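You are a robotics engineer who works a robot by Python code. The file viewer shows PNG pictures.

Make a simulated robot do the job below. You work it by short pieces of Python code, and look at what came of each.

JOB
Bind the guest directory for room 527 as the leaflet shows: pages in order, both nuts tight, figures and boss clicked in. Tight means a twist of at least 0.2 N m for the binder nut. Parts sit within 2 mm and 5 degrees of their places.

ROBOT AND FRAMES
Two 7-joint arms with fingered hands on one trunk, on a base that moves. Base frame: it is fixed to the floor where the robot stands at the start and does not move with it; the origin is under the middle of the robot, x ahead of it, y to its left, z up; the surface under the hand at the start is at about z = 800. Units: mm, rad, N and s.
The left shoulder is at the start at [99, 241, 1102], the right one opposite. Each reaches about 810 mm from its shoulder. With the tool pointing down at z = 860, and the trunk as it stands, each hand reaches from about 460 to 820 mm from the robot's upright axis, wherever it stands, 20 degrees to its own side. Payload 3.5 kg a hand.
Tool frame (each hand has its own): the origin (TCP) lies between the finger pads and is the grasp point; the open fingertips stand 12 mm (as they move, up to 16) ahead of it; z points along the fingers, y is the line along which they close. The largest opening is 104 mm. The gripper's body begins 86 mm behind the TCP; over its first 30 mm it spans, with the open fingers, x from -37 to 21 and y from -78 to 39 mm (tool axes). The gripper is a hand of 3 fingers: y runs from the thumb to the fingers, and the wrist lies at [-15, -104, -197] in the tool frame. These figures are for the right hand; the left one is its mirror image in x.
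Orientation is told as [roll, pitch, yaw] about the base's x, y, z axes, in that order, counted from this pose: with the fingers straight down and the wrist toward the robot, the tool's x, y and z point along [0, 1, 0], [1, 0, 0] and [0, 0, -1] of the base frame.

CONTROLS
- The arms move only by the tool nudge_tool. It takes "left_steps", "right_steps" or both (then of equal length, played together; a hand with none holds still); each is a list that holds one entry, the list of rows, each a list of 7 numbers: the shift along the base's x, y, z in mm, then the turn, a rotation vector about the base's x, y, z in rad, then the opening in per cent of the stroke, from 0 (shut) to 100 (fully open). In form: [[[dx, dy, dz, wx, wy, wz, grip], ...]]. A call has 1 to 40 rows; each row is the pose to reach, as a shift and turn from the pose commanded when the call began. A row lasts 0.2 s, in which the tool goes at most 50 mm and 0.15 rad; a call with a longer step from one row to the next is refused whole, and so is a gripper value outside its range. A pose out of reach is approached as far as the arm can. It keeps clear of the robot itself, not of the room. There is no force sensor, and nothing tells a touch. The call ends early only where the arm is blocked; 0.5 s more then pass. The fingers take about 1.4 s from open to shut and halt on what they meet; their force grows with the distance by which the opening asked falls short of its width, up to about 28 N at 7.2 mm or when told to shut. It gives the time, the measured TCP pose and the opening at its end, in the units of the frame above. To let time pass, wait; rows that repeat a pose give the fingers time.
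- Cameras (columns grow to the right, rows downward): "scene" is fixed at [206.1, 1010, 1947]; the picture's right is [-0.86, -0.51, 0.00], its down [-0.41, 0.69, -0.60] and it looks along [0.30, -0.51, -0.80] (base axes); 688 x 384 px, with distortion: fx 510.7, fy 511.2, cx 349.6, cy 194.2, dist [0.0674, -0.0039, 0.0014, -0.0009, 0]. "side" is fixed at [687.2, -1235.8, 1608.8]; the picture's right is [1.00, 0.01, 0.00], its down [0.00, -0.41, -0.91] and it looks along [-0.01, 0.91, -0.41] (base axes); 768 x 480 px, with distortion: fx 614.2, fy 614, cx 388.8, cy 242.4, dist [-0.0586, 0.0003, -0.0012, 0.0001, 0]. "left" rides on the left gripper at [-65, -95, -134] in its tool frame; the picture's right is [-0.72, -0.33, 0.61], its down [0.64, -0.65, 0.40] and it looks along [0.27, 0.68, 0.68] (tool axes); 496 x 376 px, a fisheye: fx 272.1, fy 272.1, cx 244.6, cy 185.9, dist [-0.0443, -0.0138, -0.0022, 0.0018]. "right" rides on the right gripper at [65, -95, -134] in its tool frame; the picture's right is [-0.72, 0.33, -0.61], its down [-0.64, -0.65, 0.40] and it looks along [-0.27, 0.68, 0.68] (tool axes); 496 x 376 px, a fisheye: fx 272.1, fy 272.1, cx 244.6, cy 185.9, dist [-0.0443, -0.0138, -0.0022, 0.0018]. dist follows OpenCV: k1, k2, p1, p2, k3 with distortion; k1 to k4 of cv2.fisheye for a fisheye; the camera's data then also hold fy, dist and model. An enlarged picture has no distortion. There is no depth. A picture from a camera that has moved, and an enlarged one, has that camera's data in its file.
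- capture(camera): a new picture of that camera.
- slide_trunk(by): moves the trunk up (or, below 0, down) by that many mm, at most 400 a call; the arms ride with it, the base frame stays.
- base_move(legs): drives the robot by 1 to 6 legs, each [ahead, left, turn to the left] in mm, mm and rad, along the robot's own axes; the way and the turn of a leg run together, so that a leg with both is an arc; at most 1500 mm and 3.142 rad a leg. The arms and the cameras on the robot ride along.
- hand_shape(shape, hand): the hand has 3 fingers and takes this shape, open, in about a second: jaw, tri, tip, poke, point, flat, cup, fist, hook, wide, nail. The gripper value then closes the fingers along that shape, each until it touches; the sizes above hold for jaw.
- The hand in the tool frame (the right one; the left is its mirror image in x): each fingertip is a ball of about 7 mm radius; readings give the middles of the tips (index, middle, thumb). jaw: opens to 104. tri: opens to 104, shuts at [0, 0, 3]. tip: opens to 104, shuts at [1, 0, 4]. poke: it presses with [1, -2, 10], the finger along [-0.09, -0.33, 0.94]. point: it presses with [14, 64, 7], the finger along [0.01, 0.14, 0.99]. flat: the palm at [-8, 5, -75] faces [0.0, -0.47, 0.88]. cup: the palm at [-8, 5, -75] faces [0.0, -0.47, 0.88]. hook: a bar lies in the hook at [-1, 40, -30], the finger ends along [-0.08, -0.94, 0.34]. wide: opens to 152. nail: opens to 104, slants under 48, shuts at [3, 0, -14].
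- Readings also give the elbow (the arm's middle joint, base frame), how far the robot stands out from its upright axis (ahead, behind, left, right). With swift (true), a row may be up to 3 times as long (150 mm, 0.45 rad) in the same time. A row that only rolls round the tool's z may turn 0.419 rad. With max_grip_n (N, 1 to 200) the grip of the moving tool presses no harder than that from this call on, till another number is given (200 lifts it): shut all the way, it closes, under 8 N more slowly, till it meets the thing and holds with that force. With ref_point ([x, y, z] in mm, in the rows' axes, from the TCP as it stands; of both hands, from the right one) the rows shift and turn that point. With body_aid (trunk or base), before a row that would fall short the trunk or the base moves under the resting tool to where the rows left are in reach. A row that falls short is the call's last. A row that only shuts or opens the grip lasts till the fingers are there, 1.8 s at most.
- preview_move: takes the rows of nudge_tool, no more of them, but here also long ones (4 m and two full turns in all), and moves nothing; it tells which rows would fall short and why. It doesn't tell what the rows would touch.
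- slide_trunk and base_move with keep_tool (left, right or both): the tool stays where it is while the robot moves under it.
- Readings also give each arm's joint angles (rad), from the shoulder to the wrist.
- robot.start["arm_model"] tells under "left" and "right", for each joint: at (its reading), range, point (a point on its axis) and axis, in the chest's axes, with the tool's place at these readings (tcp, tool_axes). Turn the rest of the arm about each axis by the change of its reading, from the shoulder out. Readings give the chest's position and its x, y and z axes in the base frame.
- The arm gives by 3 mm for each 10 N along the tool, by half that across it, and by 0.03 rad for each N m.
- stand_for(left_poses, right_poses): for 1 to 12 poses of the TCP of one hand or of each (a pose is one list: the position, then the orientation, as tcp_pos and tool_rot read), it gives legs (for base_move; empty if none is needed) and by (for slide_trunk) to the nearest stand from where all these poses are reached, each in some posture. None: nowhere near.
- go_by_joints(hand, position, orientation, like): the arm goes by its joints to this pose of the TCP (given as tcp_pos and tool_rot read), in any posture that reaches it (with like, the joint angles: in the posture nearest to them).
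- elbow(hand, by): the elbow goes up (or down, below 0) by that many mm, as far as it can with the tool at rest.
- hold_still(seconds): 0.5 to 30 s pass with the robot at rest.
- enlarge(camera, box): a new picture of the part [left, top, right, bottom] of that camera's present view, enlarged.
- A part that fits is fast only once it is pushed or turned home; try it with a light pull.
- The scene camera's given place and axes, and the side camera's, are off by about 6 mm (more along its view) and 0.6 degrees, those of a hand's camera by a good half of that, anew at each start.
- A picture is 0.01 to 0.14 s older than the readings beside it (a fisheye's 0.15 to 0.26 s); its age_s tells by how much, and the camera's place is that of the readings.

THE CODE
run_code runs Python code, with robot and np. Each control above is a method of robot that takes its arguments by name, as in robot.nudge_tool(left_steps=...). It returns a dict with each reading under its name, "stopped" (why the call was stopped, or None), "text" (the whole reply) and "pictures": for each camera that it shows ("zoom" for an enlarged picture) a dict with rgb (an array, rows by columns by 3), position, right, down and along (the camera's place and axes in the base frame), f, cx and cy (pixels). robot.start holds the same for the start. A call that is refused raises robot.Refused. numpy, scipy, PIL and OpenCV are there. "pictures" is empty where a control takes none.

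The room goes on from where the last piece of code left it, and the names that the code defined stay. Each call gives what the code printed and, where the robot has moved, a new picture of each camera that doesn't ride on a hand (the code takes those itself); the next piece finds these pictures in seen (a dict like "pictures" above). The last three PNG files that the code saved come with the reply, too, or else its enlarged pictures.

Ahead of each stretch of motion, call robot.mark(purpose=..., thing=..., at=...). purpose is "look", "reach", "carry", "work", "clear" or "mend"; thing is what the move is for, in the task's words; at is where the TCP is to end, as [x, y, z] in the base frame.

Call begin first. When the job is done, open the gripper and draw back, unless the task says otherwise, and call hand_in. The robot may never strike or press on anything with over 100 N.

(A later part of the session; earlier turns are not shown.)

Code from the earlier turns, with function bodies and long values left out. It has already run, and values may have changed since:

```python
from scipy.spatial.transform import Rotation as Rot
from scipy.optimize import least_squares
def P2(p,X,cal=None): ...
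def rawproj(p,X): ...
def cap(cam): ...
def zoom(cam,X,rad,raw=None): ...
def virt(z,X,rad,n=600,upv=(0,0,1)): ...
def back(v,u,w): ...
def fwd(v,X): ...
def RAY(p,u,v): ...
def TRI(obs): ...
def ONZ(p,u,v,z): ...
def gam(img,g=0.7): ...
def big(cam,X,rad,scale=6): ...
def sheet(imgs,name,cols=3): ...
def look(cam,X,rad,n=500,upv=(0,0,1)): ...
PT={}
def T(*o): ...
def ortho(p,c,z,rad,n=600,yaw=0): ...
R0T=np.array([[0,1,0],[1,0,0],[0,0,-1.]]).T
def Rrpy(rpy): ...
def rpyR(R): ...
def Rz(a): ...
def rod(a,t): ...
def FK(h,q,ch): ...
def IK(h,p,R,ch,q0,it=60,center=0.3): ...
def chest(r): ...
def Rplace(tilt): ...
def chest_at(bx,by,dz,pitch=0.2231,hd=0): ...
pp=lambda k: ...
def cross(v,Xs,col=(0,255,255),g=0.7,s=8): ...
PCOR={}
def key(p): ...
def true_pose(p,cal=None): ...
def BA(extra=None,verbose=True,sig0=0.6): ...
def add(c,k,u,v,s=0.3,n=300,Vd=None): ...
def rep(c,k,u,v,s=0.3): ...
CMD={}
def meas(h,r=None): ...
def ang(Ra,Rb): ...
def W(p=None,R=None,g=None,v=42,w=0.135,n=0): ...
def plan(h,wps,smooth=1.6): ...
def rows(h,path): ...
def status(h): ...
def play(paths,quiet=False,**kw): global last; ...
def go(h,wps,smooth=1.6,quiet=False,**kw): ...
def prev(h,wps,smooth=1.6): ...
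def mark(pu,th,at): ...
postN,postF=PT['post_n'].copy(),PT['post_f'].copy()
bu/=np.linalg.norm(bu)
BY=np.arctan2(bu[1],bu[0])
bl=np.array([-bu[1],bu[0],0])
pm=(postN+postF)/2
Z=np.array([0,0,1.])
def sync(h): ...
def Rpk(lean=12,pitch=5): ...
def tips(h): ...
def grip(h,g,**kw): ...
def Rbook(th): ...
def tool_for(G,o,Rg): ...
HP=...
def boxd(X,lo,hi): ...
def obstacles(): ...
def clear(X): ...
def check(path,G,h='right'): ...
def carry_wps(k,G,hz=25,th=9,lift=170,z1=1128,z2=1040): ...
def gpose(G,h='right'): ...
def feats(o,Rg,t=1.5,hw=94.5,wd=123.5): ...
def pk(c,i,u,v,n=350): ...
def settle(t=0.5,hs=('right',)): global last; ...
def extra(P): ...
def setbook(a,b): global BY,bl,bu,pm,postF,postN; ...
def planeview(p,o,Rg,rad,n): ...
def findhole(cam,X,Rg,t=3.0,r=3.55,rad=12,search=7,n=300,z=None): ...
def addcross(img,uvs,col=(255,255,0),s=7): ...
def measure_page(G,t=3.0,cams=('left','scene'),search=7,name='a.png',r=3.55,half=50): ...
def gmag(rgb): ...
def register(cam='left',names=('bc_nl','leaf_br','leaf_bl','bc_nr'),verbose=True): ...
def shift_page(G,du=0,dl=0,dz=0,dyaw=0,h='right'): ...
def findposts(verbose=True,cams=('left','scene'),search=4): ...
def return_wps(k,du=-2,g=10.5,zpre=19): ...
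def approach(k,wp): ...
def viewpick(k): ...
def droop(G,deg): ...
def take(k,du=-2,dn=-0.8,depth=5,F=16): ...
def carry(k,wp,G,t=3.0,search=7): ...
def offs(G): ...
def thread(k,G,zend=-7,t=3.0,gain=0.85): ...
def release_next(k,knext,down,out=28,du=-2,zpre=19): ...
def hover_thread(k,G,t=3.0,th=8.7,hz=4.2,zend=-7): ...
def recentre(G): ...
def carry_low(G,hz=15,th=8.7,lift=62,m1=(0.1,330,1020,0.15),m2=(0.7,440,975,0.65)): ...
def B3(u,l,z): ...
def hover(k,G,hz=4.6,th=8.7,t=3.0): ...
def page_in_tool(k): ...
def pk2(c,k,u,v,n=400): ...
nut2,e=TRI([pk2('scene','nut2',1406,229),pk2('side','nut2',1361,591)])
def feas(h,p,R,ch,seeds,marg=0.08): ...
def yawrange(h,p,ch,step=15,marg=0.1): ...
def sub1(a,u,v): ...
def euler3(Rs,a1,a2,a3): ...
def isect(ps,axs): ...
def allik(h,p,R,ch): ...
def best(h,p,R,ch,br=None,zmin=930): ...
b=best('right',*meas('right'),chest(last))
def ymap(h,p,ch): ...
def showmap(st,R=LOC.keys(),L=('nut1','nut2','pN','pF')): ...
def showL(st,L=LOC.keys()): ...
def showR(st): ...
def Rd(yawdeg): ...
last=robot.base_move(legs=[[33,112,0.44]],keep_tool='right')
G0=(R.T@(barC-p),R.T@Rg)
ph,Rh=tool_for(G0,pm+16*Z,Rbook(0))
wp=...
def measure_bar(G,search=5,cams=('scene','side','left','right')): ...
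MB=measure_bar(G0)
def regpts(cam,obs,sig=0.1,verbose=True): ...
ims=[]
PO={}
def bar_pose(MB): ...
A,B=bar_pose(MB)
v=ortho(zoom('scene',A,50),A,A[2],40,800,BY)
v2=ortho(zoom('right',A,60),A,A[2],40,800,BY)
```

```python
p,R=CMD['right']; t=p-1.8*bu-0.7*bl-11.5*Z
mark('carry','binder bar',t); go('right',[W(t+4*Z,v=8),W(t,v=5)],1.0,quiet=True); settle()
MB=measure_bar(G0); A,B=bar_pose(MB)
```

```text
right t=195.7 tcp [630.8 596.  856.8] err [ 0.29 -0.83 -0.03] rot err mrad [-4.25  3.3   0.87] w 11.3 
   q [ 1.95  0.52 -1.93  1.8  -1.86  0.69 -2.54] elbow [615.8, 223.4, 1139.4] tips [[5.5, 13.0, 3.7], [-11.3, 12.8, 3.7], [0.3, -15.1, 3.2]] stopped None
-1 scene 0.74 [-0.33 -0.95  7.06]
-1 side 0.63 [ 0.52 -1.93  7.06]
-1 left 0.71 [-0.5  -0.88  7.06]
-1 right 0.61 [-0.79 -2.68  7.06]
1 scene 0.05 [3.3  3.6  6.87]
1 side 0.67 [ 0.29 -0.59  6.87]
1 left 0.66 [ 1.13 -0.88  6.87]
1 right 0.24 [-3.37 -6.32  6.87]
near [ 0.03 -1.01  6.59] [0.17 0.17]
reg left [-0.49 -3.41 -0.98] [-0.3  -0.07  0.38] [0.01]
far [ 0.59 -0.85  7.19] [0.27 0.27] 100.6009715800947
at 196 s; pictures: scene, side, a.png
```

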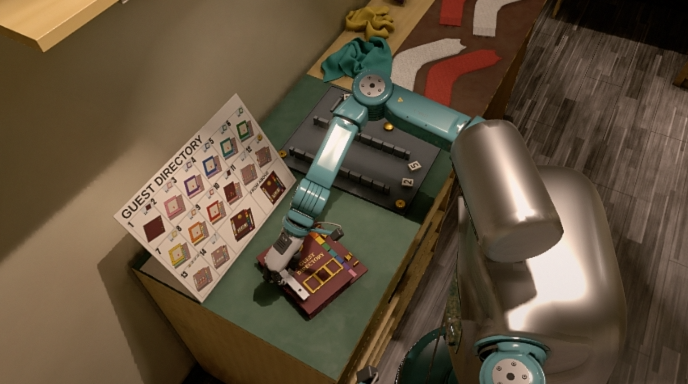

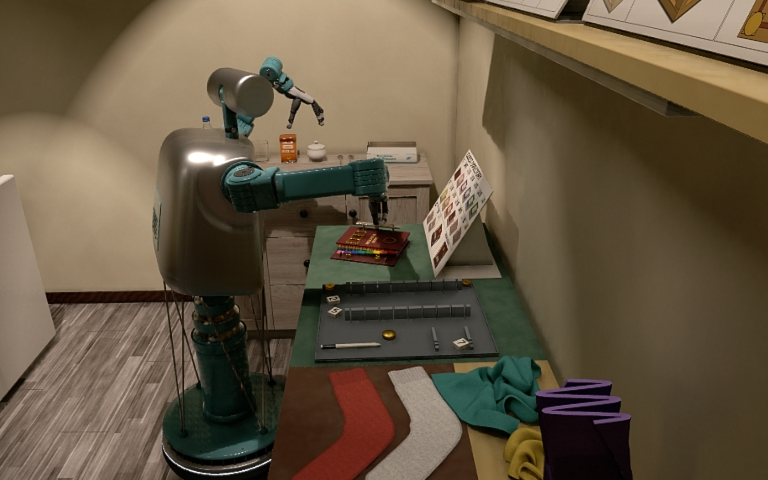

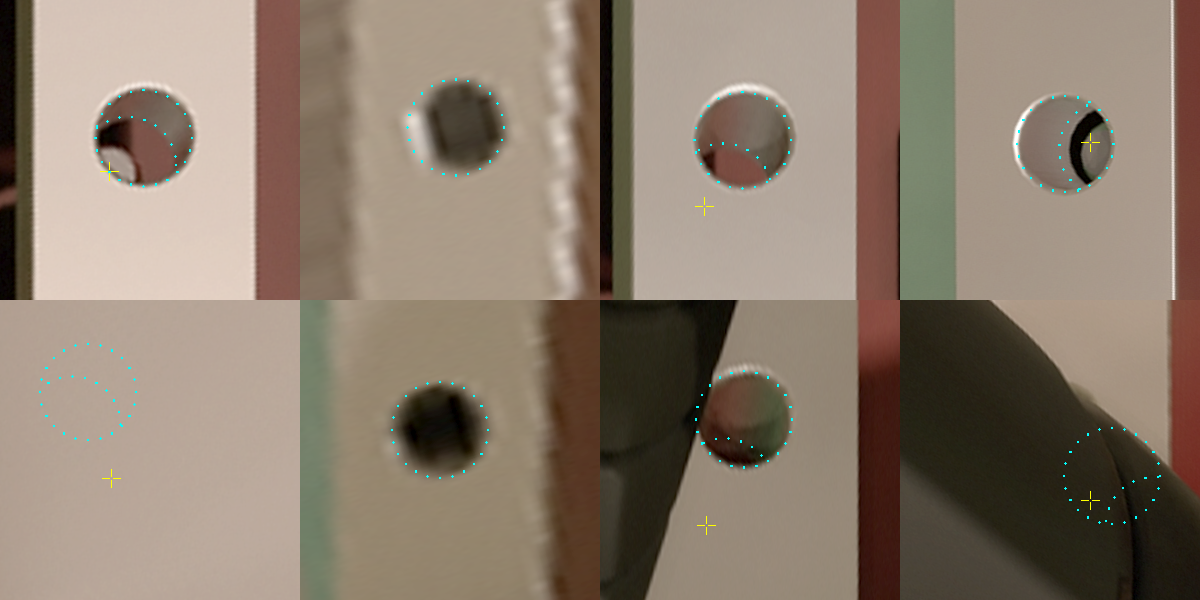

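```python
p,R=CMD['right']; t=p-0.2*bu+0.8*bl-11.5*Z
mark('carry','binder bar',t); go('right',[W(p-0.2*bu+0.8*bl,n=1),W(t,v=3.5)],1.0)
sheet([gam(look(c,pm-8*Z,85,600)['rgb']) for c in ('scene','side')],'b.png',2)
```

```text
right t=197.1 tcp [630.5 597.6 845.2] err [-0.04 -0.05 -0.13] rot err mrad [-4.25  3.3   0.87] w 11.3 
   q [ 1.92  0.52 -1.94  1.79 -1.89  0.68 -2.52] elbow [618.2, 225.9, 1131.2] tips [[6.6, 11.9, 4.3], [-11.3, 12.8, 3.7], [0.3, -15.1, 3.2]] stopped None
at 197 s; pictures: scene, side, b.png
```

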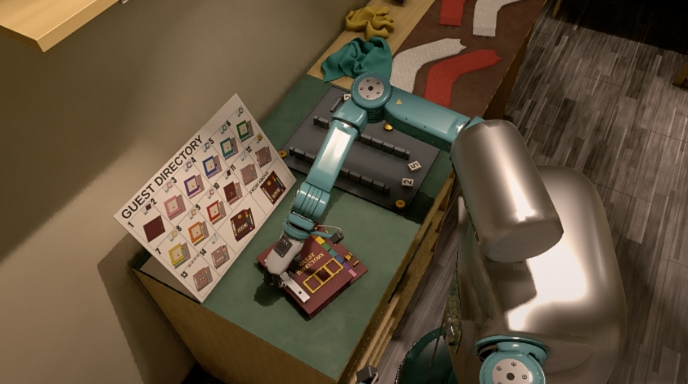

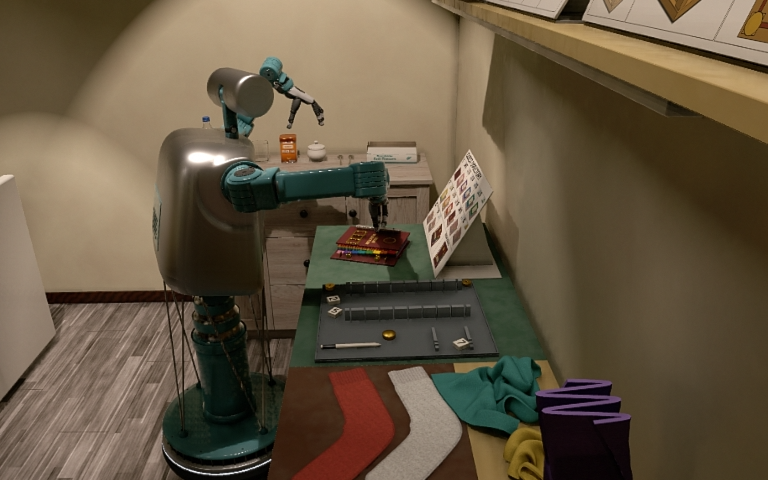

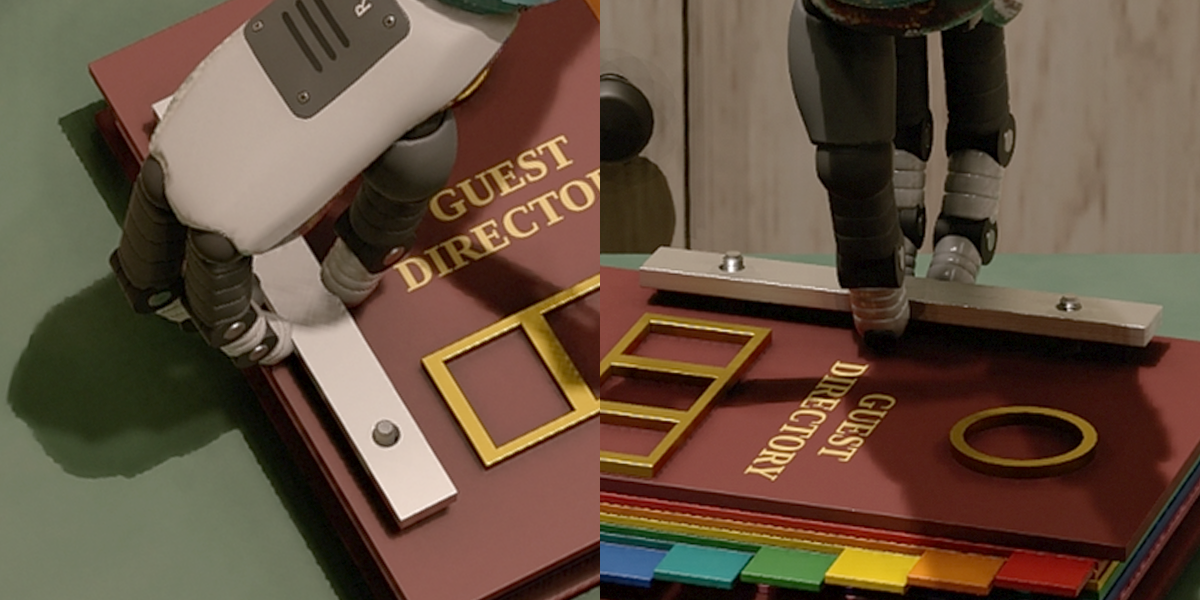

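```python
nut1=PT['nut1'].copy()
V={}; ims=[]
for k,X in (('n1',nut1+[-5,8,-8]),('n2',nut2+[3,0,-6])):
    for c in ('scene','side'): V[c,k]=look(c,X,32,600); ims.append(gam(V[c,k]['rgb'],0.5))
sheet(ims,'a.png',2)
sheet([gam(ortho(zoom('scene',X,60),X,811,45,600)['rgb'],0.5) for X in (nut1,nut2)],'b.png',2)
```

```text
at 197 s; pictures: a.png, b.png
```

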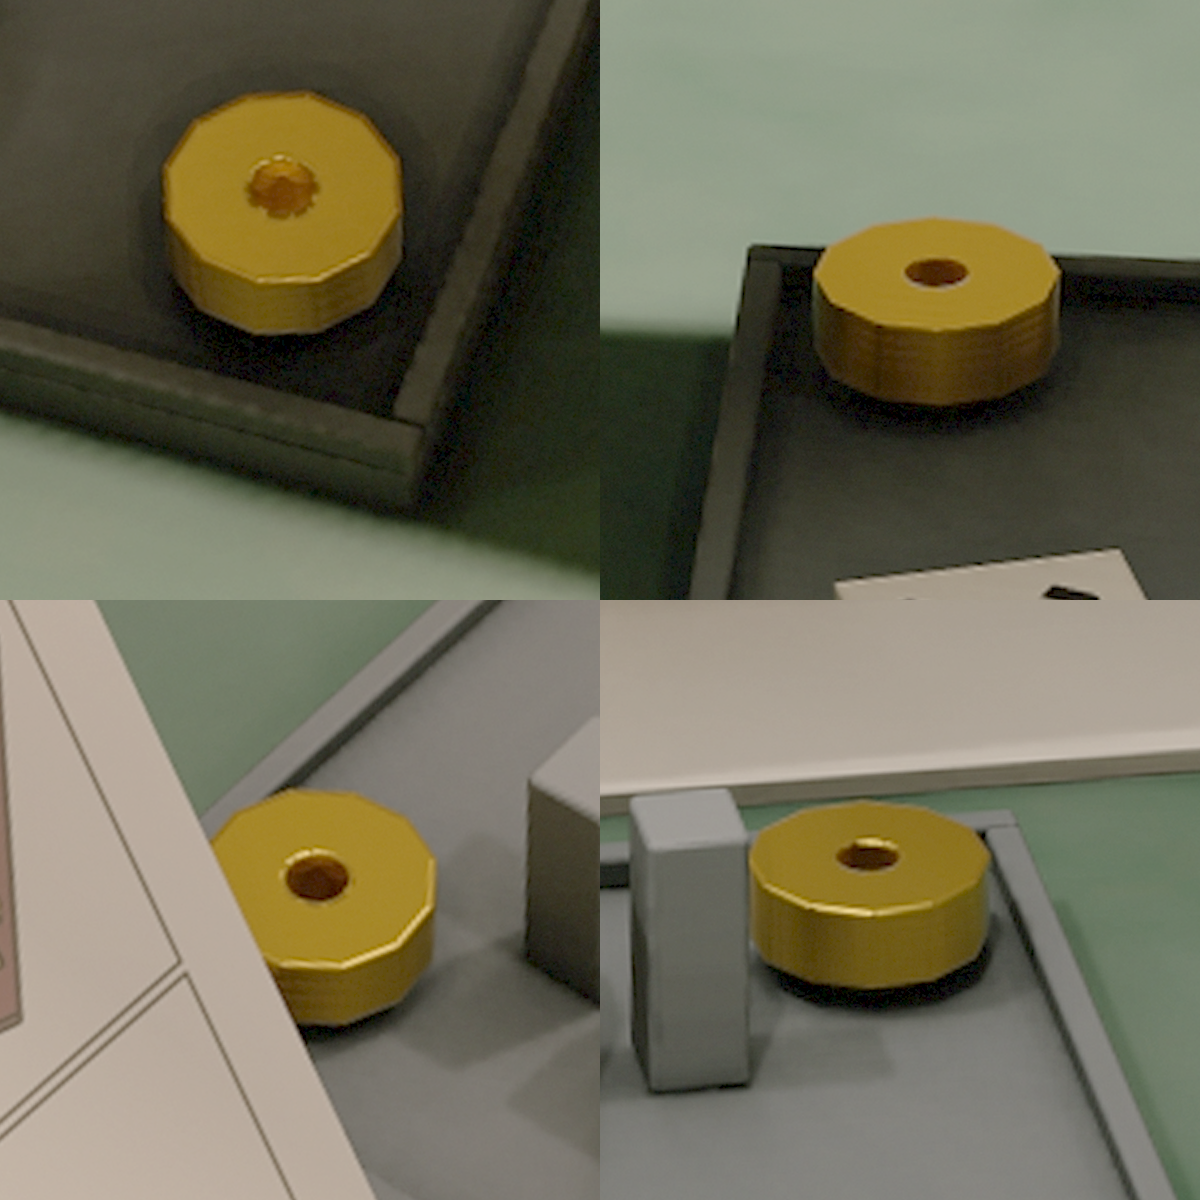

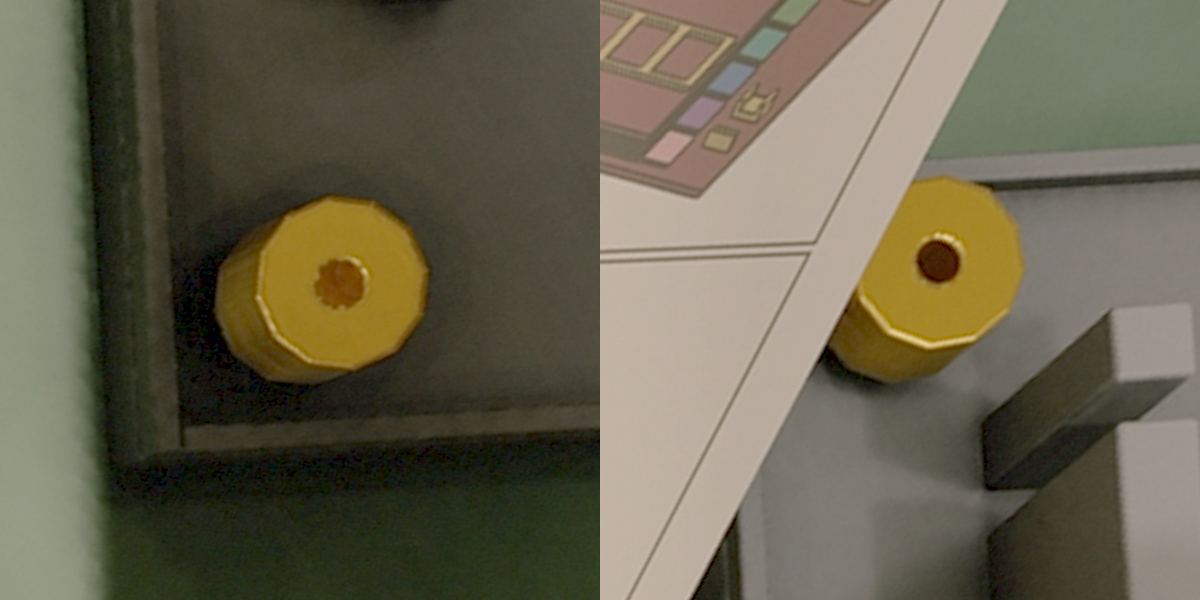

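```python
print('rim corner',*TRI([back(V['scene','n1'],421,428),back(V['side','n1'],149,245)]))
print('nut1',*TRI([back(V['scene','n1'],283,186),back(V['side','n1'],337,271)]),'nut2',*TRI([back(V['scene','n2'],316,277),back(V['side','n2'],267,255)]))
ch=chest(last)
def showik(h,p,R,br):
    q,mg,el,ps=allik(h,np.array(p,float),R,ch); ok=(np.sign(q[:,5])==br)&(q[:,2]<0.5)&(mg>0.05)&(np.abs(ps)<70)
    for i in np.where(ok)[0][::2]: print(int(round(ps[i])),q[i],round(mg[i],2),el[i].round())
for y in (165,190): print(y); showik('right',nut1+[0,0,45],Rd(y),-1)
for y in (190,150,90,30,-20): print('pN',y); showik('right',postN+[0,0,5],Rd(y),-1)
```

```text
rim corner [484.45 266.5  812.16] [0.11 0.11]
nut1 [507.26 247.77 820.32] [0.04 0.04] nut2 [884.84 266.13 819.85] [0.5 0.5]
165
18 [-0.45  1.83  0.4   2.27  2.22 -1.32 -1.81] 0.25 [ 506.   -6. 1157.]
30 [-0.3   2.    0.16  2.27  2.33 -1.18 -1.95] 0.25 [ 512.   15. 1204.]
42 [-0.26  2.19  0.03  2.27  2.48 -1.04 -2.11] 0.25 [ 517.   46. 1246.]
54 [-0.27  2.37 -0.07  2.27  2.67 -0.94 -2.31] 0.2 [ 520.   85. 1280.]
-24 [ 0.43  1.13 -0.15  2.27  1.96 -1.92 -1.48] 0.08 [481.   2. 980.]
-12 [ 0.57  1.3  -0.38  2.27  2.02 -1.74 -1.56] 0.25 [ 488.  -13. 1029.]
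0 [ 1.22  1.44 -1.12  2.27  2.08 -1.57 -1.65] 0.25 [ 496.  -19. 1080.]
12 [ 2.48  1.39 -2.47  2.27  2.17 -1.4  -1.76] 0.09 [ 503.  -13. 1132.]
190
30 [-0.54  2.1   0.43  2.26  2.25 -1.33 -2.15] 0.25 [ 542.   48. 1204.]
42 [-0.43  2.27  0.24  2.26  2.37 -1.18 -2.29] 0.25 [ 542.   79. 1246.]
54 [-0.39  2.45  0.11  2.26  2.52 -1.06 -2.45] 0.12 [ 539.  118. 1280.]
-6 [ 1.22  1.27 -1.09  2.26  2.02 -1.82 -1.84] 0.18 [ 527.   13. 1055.]
6 [ 1.87  1.29 -1.82  2.26  2.08 -1.65 -1.93] 0.25 [ 535.   14. 1106.]
18 [ 2.37  1.2  -2.4   2.26  2.16 -1.48 -2.03] 0.17 [ 540.   26. 1157.]
pN 190
-24 [ 1.56 -0.08 -1.23  0.75  1.73 -1.94 -1.98] 0.07 [ 561.  394. 1045.]
-12 [ 1.63 -0.06 -1.42  0.75  1.92 -1.86 -2.  ] 0.14 [ 566.  391. 1060.]
0 [ 1.7  -0.06 -1.61  0.75  2.11 -1.79 -2.03] 0.22 [ 568.  391. 1077.]
12 [ 1.78 -0.07 -1.8   0.75  2.29 -1.73 -2.08] 0.28 [ 568.  394. 1093.]
24 [ 1.85 -0.09 -1.99  0.75  2.48 -1.67 -2.14] 0.31 [ 565.  398. 1109.]
36 [ 1.91 -0.13 -2.18  0.75  2.67 -1.63 -2.21] 0.2 [ 560.  405. 1123.]
pN 150
-66 [ 1.16 -0.04 -0.55  1.23  1.18 -1.95 -1.28] 0.06 [539. 356. 946.]
-54 [ 1.23  0.06 -0.73  1.23  1.36 -1.83 -1.24] 0.17 [558. 338. 961.]
-42 [ 1.31  0.14 -0.91  1.23  1.53 -1.71 -1.22] 0.3 [575. 324. 981.]
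-30 [ 1.41  0.2  -1.1   1.23  1.7  -1.58 -1.23] 0.42 [ 589.  313. 1005.]
-18 [ 1.52  0.24 -1.3   1.23  1.87 -1.46 -1.25] 0.55 [ 600.  306. 1033.]
-6 [ 1.64  0.26 -1.5   1.23  2.04 -1.35 -1.3 ] 0.66 [ 606.  303. 1062.]
6 [ 1.76  0.26 -1.71  1.23  2.23 -1.24 -1.37] 0.63 [ 608.  306. 1091.]
18 [ 1.88  0.23 -1.91  1.23  2.43 -1.15 -1.46] 0.43 [ 606.  312. 1121.]
30 [ 1.98  0.18 -2.11  1.23  2.65 -1.08 -1.58] 0.21 [ 600.  323. 1148.]
pN 90
-66 [ 0.9   0.1  -0.57  1.81  0.76 -1.67 -0.25] 0.34 [512. 299. 885.]
-54 [ 1.    0.23 -0.72  1.81  0.89 -1.55 -0.13] 0.46 [541. 274. 907.]
-42 [ 1.12  0.34 -0.89  1.81  1.   -1.41 -0.03] 0.6 [567. 254. 936.]
-30 [ 1.26  0.42 -1.08  1.81  1.1  -1.26  0.06] 0.7 [589. 239. 972.]
-18 [ 1.42  0.48 -1.29  1.81  1.2  -1.1   0.13] 0.7 [ 605.  230. 1011.]
-6 [ 1.6   0.51 -1.51  1.81  1.29 -0.94  0.2 ] 0.7 [ 615.  228. 1054.]
6 [ 1.78  0.5  -1.73  1.81  1.37 -0.78  0.25] 0.7 [ 620.  232. 1097.]
18 [ 1.96  0.46 -1.95  1.81  1.46 -0.61  0.29] 0.61 [ 617.  242. 1140.]
30 [ 2.11  0.39 -2.15  1.81  1.57 -0.44  0.31] 0.41 [ 608.  259. 1180.]
42 [ 2.24  0.29 -2.33  1.81  1.72 -0.27  0.27] 0.23 [ 593.  280. 1215.]
54 [ 2.35  0.17 -2.49  1.81  2.18 -0.11 -0.07] 0.07 [ 573.  306. 1244.]
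pN 30
-66 [ 0.85 -0.02 -0.78  1.94  0.02 -1.91  0.71] 0.09 [482. 331. 874.]
-54 [ 0.98  0.09 -0.91  1.94  0.19 -1.9   0.9 ] 0.11 [519. 314. 897.]
-42 [ 1.12  0.18 -1.05  1.94  0.35 -1.85  1.08] 0.16 [551. 300. 928.]
-30 [ 1.27  0.25 -1.21  1.94  0.5  -1.77  1.25] 0.23 [577. 291. 965.]
-18 [ 1.44  0.3  -1.39  1.94  0.63 -1.68  1.4 ] 0.33 [ 597.  287. 1007.]
-6 [ 1.61  0.31 -1.57  1.94  0.75 -1.56  1.54] 0.44 [ 608.  288. 1052.]
6 [ 1.79  0.3  -1.75  1.94  0.85 -1.44  1.66] 0.57 [ 612.  293. 1098.]
18 [ 1.96  0.26 -1.92  1.94  0.94 -1.3   1.78] 0.57 [ 607.  304. 1144.]
30 [ 2.11  0.19 -2.08  1.94  1.01 -1.15  1.88] 0.49 [ 593.  318. 1186.]
42 [ 2.25  0.09 -2.23  1.94  1.07 -0.99  1.99] 0.34 [ 572.  337. 1223.]
54 [ 2.38 -0.02 -2.36  1.94  1.11 -0.84  2.09] 0.21 [ 544.  358. 1254.]
66 [ 2.49 -0.14 -2.48  1.94  1.14 -0.67  2.2 ] 0.09 [ 511.  381. 1277.]
pN -20
0 [ 1.7   0.02 -1.65  1.61  1.02 -1.95  2.31] 0.05 [ 580.  372. 1076.]
12 [ 1.85 -0.01 -1.8   1.61  1.18 -1.81  2.39] 0.19 [ 578.  378. 1115.]
24 [ 1.99 -0.05 -1.95  1.61  1.33 -1.66  2.43] 0.34 [ 568.  387. 1152.]
36 [ 2.12 -0.11 -2.09  1.61  1.47 -1.51  2.46] 0.29 [ 551.  398. 1186.]
48 [ 2.24 -0.19 -2.22  1.61  1.61 -1.35  2.47] 0.21 [ 528.  411. 1215.]
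60 [ 2.35 -0.29 -2.35  1.61  1.75 -1.2   2.45] 0.11 [ 499.  426. 1238.]
at 197 s; pictures: none, as the robot has not moved
```

```python
def simjoint(h,qa,qb,n=12):
    for f in np.linspace(0,1,n):
        P,R,ps,_=FK(h,qa+(qb-qa)*f,chest(last)); H=P+HP@R.T; print('%.2f'%f,P.round(),'z axis',R[:,2],'hand zmin %.0f'%H[:,2].min(),'elbow',ps[3].round())
p,R=CMD['right']; qa=IK('right',p+65*Z,R,ch,last['right_joint angles'],center=0.0)[0]
def pickq(h,p,R,br,psi):
    q,mg,el,ps=allik(h,np.array(p,float),R,chest(last)); ok=(np.sign(q[:,5])==br)&(q[:,2]<-0.5)&(mg>0.05); i=np.argmin(np.where(ok,np.abs(ps-psi),999)); return q[i]
qb=pickq('right',nut1+[0,0,70],Rd(175),-1,6); print(qa,qb); simjoint('right',qa,qb)
qc=pickq('right',[570,430,900],Rd(115),-1,18); print(qc); simjoint('right',qa,qc,8)
```

```text
[ 2.05  0.53 -1.89  1.82 -1.72  0.76 -2.6 ] [ 2.14  1.38 -2.01  2.27  2.19 -1.58 -1.78]
0.00 [631. 598. 910.] z axis [-0.  0. -1.] hand zmin 900 elbow [ 613.  219. 1165.]
0.09 [578. 612. 941.] z axis [-0.4   0.21 -0.89] hand zmin 932 elbow [ 612.  196. 1164.]
0.18 [561. 627. 997.] z axis [-0.64  0.47 -0.61] hand zmin 991 elbow [ 609.  172. 1163.]
0.27 [ 585.  634. 1056.] z axis [-0.66  0.72 -0.24] hand zmin 1038 elbow [ 605.  149. 1161.]
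0.36 [ 642.  622. 1095.] z axis [-0.44  0.89  0.1 ] hand zmin 1057 elbow [ 598.  127. 1158.]
0.45 [ 712.  587. 1100.] z axis [-0.06  0.95  0.29] hand zmin 1048 elbow [ 591.  105. 1154.]
0.55 [ 770.  532. 1068.] z axis [0.36 0.89 0.27] hand zmin 1008 elbow [ 581.   84. 1150.]
0.64 [ 793.  464. 1007.] z axis [0.69 0.72 0.06] hand zmin 957 elbow [ 570.   64. 1146.]
0.73 [768. 395. 939.] z axis [ 0.82  0.5  -0.29] hand zmin 904 elbow [ 558.   45. 1140.]
0.82 [701. 334. 886.] z axis [ 0.71  0.29 -0.64] hand zmin 871 elbow [ 544.   27. 1134.]
0.91 [606. 285. 868.] z axis [ 0.41  0.12 -0.91] hand zmin 859 elbow [ 529.   10. 1128.]
1.00 [507. 248. 890.] z axis [-0. -0. -1.] hand zmin 880 elbow [ 513.   -6. 1121.]
[ 2.27  1.   -2.17  2.13  2.15 -0.76 -0.79]
0.00 [631. 598. 910.] z axis [-0.  0. -1.] hand zmin 900 elbow [ 613.  219. 1165.]
0.14 [551. 615. 952.] z axis [-0.61  0.26 -0.75] hand zmin 945 elbow [ 611.  198. 1170.]
0.29 [ 543.  640. 1028.] z axis [-0.77  0.62 -0.18] hand zmin 994 elbow [ 608.  177. 1174.]
0.43 [ 605.  646. 1078.] z axis [-0.36  0.89  0.28] hand zmin 1019 elbow [ 603.  157. 1176.]
0.57 [ 687.  617. 1063.] z axis [0.3  0.91 0.3 ] hand zmin 1001 elbow [ 597.  136. 1178.]
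0.71 [724. 555. 993.] z axis [ 0.74  0.65 -0.15] hand zmin 962 elbow [ 590.  116. 1178.]
0.86 [679. 484. 919.] z axis [ 0.62  0.28 -0.73] hand zmin 912 elbow [ 582.   97. 1177.]
1.00 [570. 430. 900.] z axis [-0.  0. -1.] hand zmin 890 elbow [ 573.   78. 1174.]
at 197 s; pictures: none, as the robot has not moved
```

```python
LA=PT['leaf_br']; Lu=PT['leaf_bl']-LA; Lv=np.array([951.4,321.7,1063.6])-LA
def leafd(X):
    a=np.clip((X-LA)@Lu/(Lu@Lu),0,1); b=np.clip((X-LA)@Lv/(Lv@Lv),0,1); return np.linalg.norm(X-LA-a[:,None]*Lu-b[:,None]*Lv,axis=1)
# hand as spheres (right hand, tool frame): x,y,z,r
def HS(h,g=30):
    w=g*0.52; s=np.array([[6,7+w,3.7,7],[-11,7+w,3.7,7],[0,-8-w,3,7.5],[9,22+w,-4,8],[-14,23+w,-3,8],[12,30+0.7*w,-30,9],[-18,36+0.7*w,-30,9],[10,27,-70,13],[-16,27,-70,13],[0,-18-w,-10,9],[0,-32-0.4*w,-52,13],[-3,-38,-85,20],[-8,5,-98,28],[-10,-30,-115,32],[-15,-65,-145,40],[-15,-104,-197,52],[70,-102,-142,22],[35,-85,-148,12]],float)
    if h=='left': s[:,0]*=-1
    return s
def spheres(h,p,R,g): s=HS(h,g); return p+s[:,:3]@R.T,s[:,3]
def check2(h,path,other=None):
    q=np.array(last[h+'_joint angles']); ch=chest(last); o=[]
    for i,(p,R,g) in enumerate(path):
        X,r=spheres(h,p,R,g); q,e,m,ps=IK(h,p,R,ch,q,it=14,center=0.03); d=999
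        if other is not None:
            Y,r2=spheres('left' if h=='right' else 'right',*other[min(i,len(other)-1)]); Xa=np.r_[X,np.linspace(ps[3],ps[5],6)]; ra=np.r_[r,[45]*6]; d=(np.linalg.norm(Xa[:,None]-Y,axis=2)-ra[:,None]-r2).min()
        o.append([(leafd(X)-r).min(),(X[:,2]-r).min(),d,e,m*100])
    o=np.array(o).round().astype(int)
    for n,c in zip(('leaflet','zmin','other','ikerr','marg'),o.T): print('%-8s'%n,' '.join('%4d'%a for a in c))
    print('q end',q,'elbow',ps[3].round())
nut2=np.array([884.8,266.0,820.2]); Rn2=Rd(-5); tn2=nut2+2.5*Rn2[:,0]
p,R=CMD['right']
wpR=[W(g=30,n=2.5),W(p+45*Z,g=35,v=25),W(np.array([755,265,900.]),Rd(8)),W(tn2+45*Z-8*Rn2[:,1],Rn2),W(tn2+24*Z,Rn2,v=16)]
paR=plan('right',wpR,1.6); check2('right',paR)
def Rtilt(yaw,tl): return Rz(np.radians(yaw))@Rot.from_rotvec([0,-np.radians(tl),0]).as_matrix()@R0T
for nm,P in (('near',B3(-87,-2,845)),('far',B3(88,-2,845))):
    for yw in (-106,-80,-55):
        print(nm,yw,[(tl,None if (b:=best('left',P,Rtilt(yw,tl),chest(last),-1)) is None else (round(float(b[1]),2),b[2].round())) for tl in (25,40,55)])
```

```text
leaflet   136  134  133  138  145  138  124  111   98   85   74   63   58   46   32   30   32   32   32
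zmin      835  835  837  852  872  881  882  883  884  885  886  887  888  885  875  863  851  838  834
other     999  999  999  999  999  999  999  999  999  999  999  999  999  999  999  999  999  999  999
ikerr       0    0    0    0    0    0    0    0    0    0    0    0    0    0    0    0    0    0    0
marg       48   48   47   45   45   55   52   45   40   37   36   36   38   46   62   70   70   69   69
q end [ 1.74  1.05 -1.71  1.47 -2.17  1.06 -1.98] elbow [ 579.   74. 1092.]
near -106 [(25, (0.5, array([ 340.,  842., 1014.]))), (40, (0.31, array([346., 817., 987.]))), (55, None)]
near -80 [(25, (0.82, array([265., 875., 951.]))), (40, (0.62, array([251., 871., 934.]))), (55, (0.27, array([ 319.,  880., 1059.])))]
near -55 [(25, (0.61, array([209., 892., 933.]))), (40, (0.67, array([182., 900., 931.]))), (55, (0.32, array([ 224.,  929., 1015.])))]
far -106 [(25, None), (40, None), (55, None)]
far -80 [(25, None), (40, None), (55, None)]
far -55 [(25, (0.6, array([ 362.,  811., 1015.]))), (40, (0.61, array([337., 804., 957.]))), (55, (0.48, array([ 368.,  804., 1019.])))]
at 197 s; pictures: none, as the robot has not moved
```

```python
mark('clear','binder bar',paR[4][0]); 
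mark('reach','binder nut',paR[-1][0]); play({'right':paR},quiet=True); settle()
def findnut(c,X,search=5):
    return findhole(c,X,np.eye(3),0.0,r=12.55,rad=22,search=search,n=440)
def ncheck(X,cams):
    ims=[]; vs={}
    for c in cams:
        v=ortho(zoom(c,X,34),X,X[2],24,480); vs[c]=v; ims.append(cross(v,[X]))
    sheet(ims,'a.png',len(cams)); return vs
vs=ncheck(nut2,('right','side','scene')); print('tips rel nut',tips('right')-nut2)
t=meas('right')[0]; sheet([cross(look(c,t-10*Z,55,600),[*tips('right')]) for c in ('right','side')]+[gam(look('scene',pm,90,600)['rgb'])],'b.png',3)
```

```text
right t=201.8 tcp [884.4 266.9 846.5] err [-0.62 -1.59  2.3 ] rot err mrad [-0.17 -1.99  2.27] w 33.4 
   q [ 1.96  1.02 -2.03  1.48 -2.09  0.95 -1.91] elbow [581.5, 78.4, 1121.6] tips [[5.2, 25.1, 3.6], [-10.7, 24.8, 4.7], [-0.3, -26.5, 3.0]] stopped None
tips rel nut [[ 25.06   3.95  22.75]
 [ 23.41 -11.87  21.65]
 [-26.82   2.85  23.25]]
at 202 s; pictures: scene, side, a.png, b.png
```

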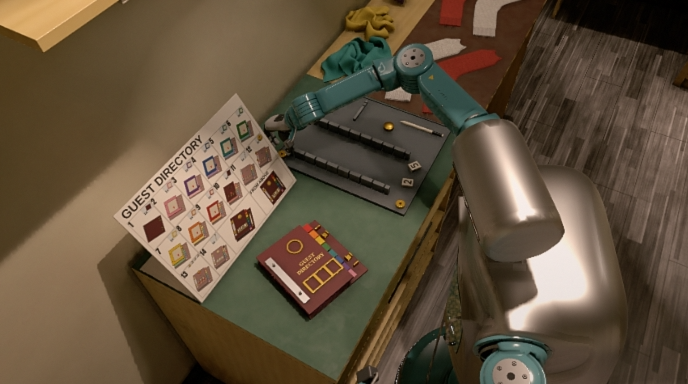

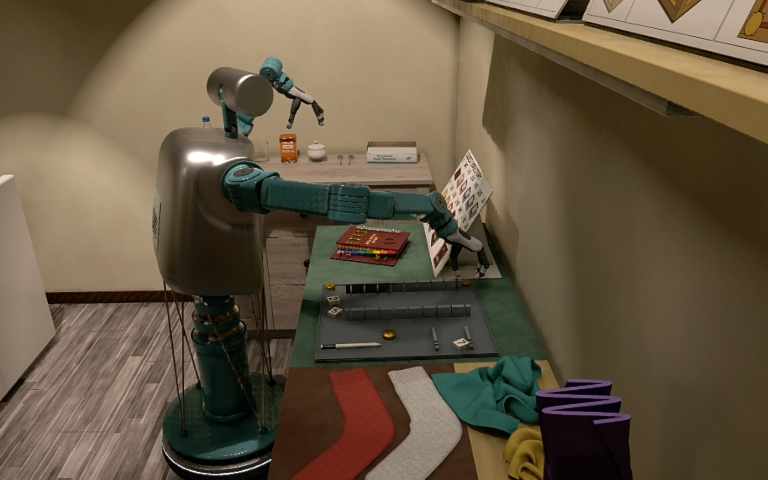

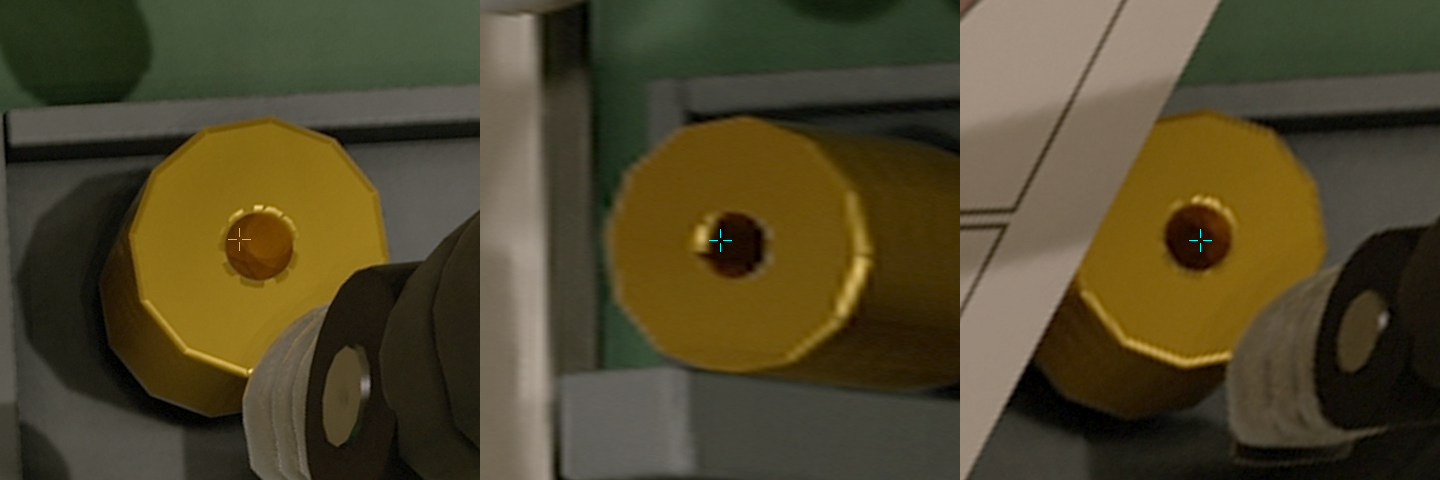

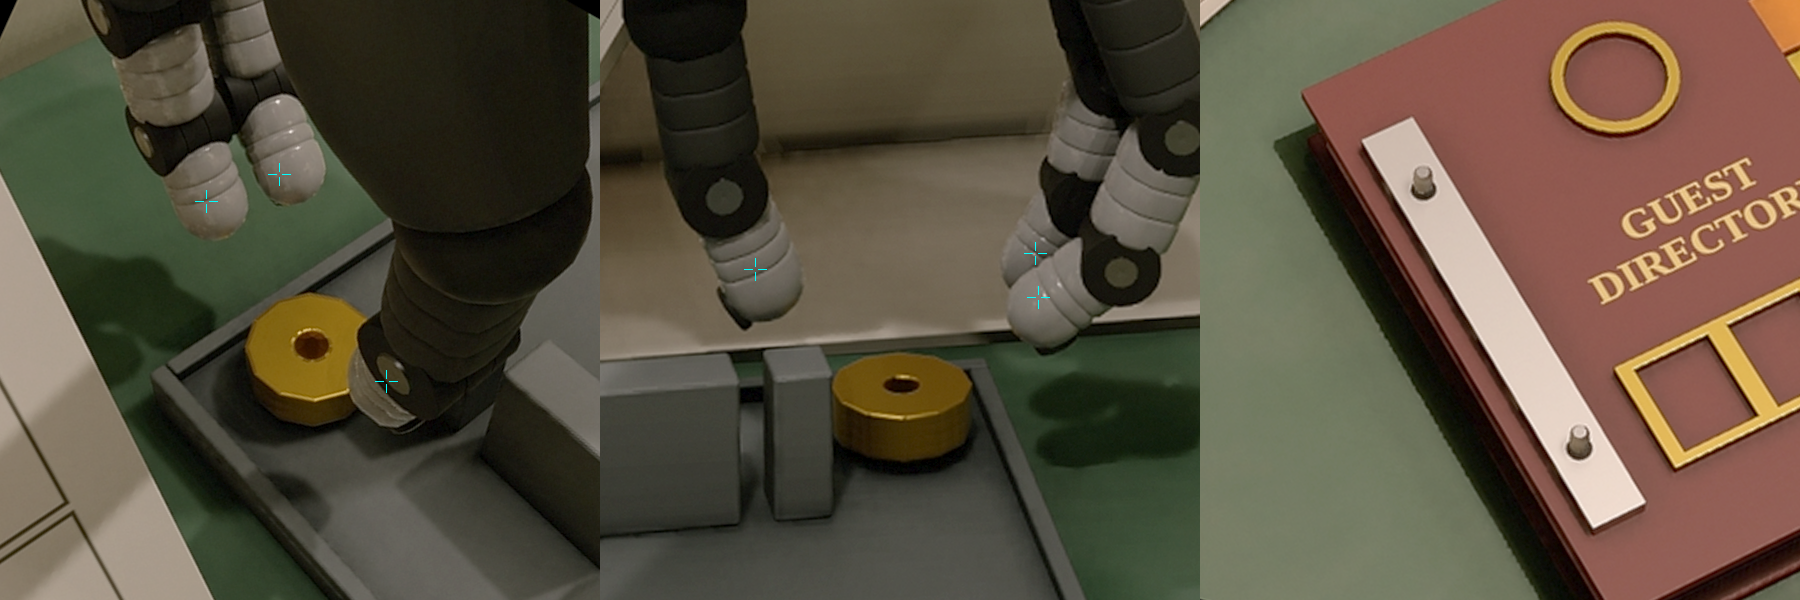

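```python
p,R=CMD['right']; t=p+[0.8,0.2,-21.8]
mark('reach','binder nut',t); go('right',[W(t,v=9)],1.0,quiet=True); grip('right',0,max_grip_n=9); settle()
print('tips rel nut',tips('right')-nut2)
sheet([cross(look(c,nut2,35,600),[*tips('right'),nut2]) for c in ('right','side','scene')],'b.png',3)
```

```text
right t=204.5 tcp [886.5 267.5 823.8] err [ 0.68 -1.19  1.4 ] rot err mrad [ 1.66 -4.15  6.27] w 20.8 
   q [ 1.9   1.   -2.03  1.45 -2.12  0.9  -1.88] elbow [584.1, 83.9, 1112.6] tips [[6.3, 15.4, 4.0], [-10.3, 21.8, 5.1], [-1.3, -15.5, 0.8]] stopped None
right t=205.0 tcp [886.5 267.5 823.9] err [ 0.68 -1.19  1.5 ] rot err mrad [ 1.66 -4.15  8.27] w 21.0 
   q [ 1.9   1.   -2.03  1.45 -2.12  0.9  -1.88] elbow [584.1, 83.9, 1112.6] tips [[6.3, 15.4, 4.0], [-10.3, 21.8, 5.1], [-1.3, -15.5, 0.8]] stopped None
tips rel nut [[ 17.57   6.57  -0.23]
 [ 22.64 -10.48  -1.33]
 [-13.85   1.43   2.84]]
at 205 s; pictures: scene, side, b.png
```

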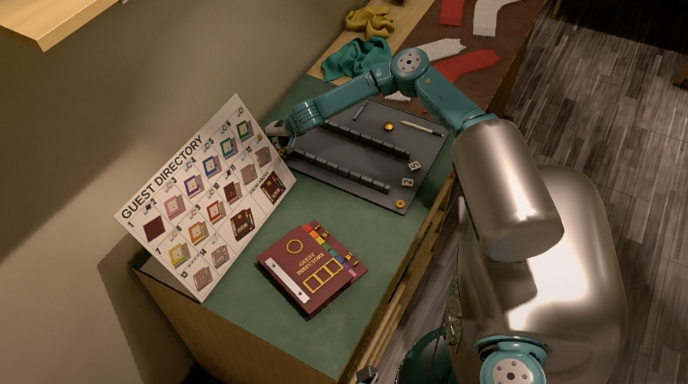

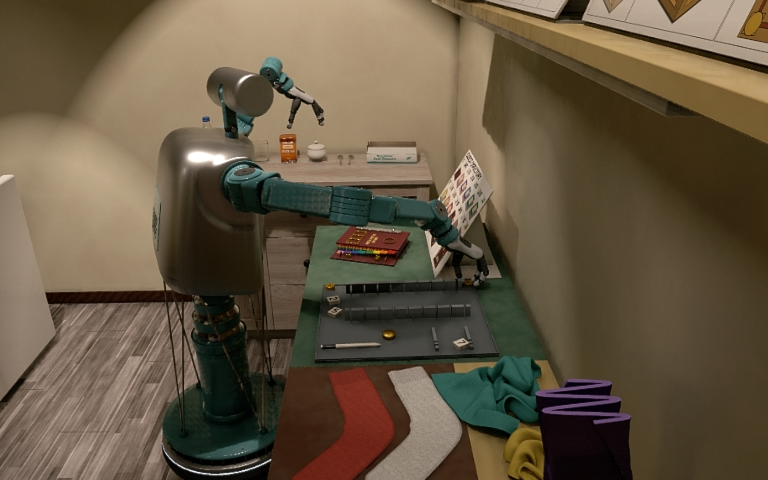

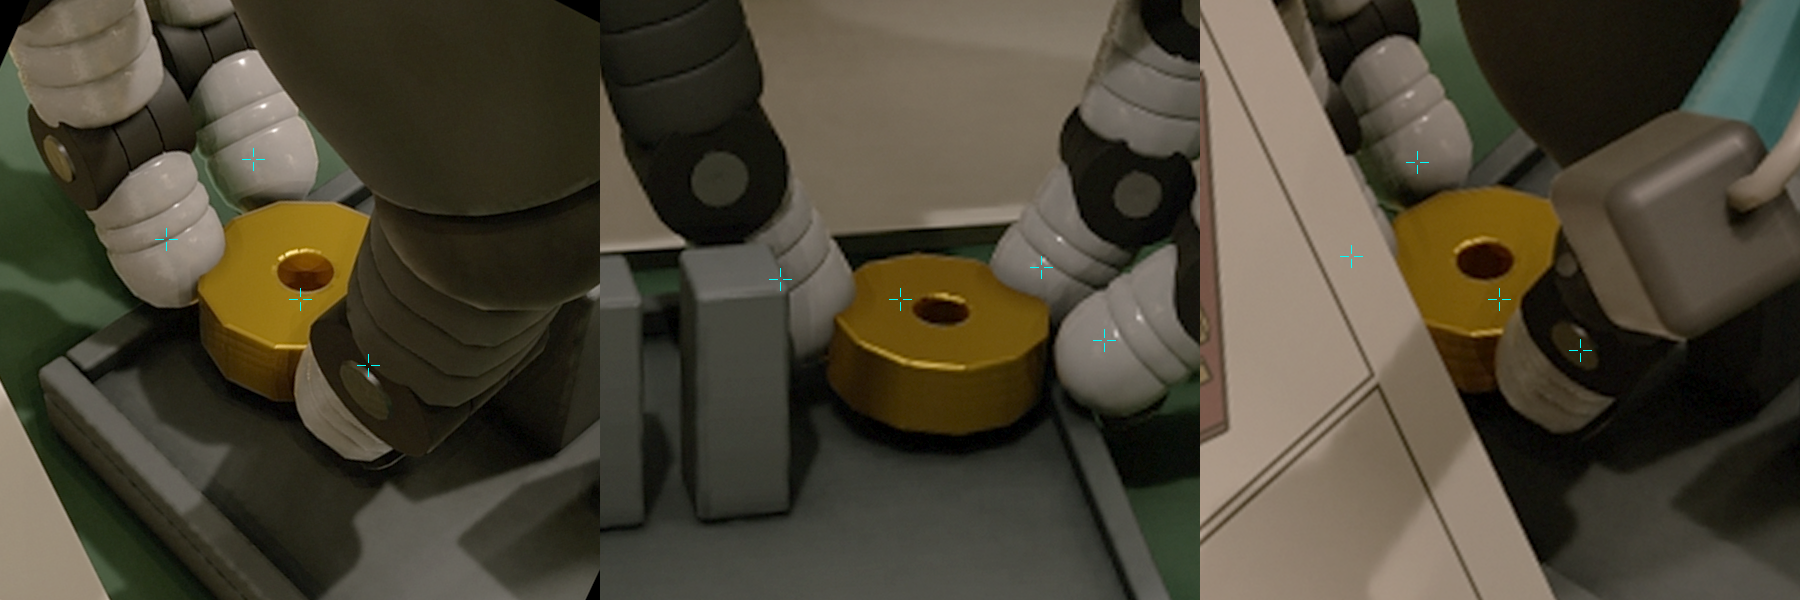

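```python
p,R=CMD['right']
mark('carry','binder nut',p+14*Z); go('right',[W(p+3*Z,n=2),W(p+14*Z,v=6)],1.0,quiet=True); settle()
X=nut2+[3,0,14]
print('tips rel nut',tips('right')-nut2)
sheet([cross(look(c,X,35,600),[*tips('right'),X]) for c in ('right','side','scene')],'b.png',3)
```

```text
right t=206.8 tcp [886.1 267.2 837.1] err [ 0.28 -1.49  0.7 ] rot err mrad [ 1.91 -1.17  3.27] w 19.2 
   q [ 1.93  1.01 -2.02  1.46 -2.1   0.94 -1.9 ] elbow [585.0, 80.9, 1118.9] tips [[6.9, 15.4, 3.7], [-10.9, 16.7, 3.7], [0.7, -16.1, 2.5]] stopped None
tips rel nut [[ 17.23   6.79  13.23]
 [ 17.03 -11.06  13.19]
 [-14.68   3.25  14.39]]
at 207 s; pictures: scene, side, b.png
```

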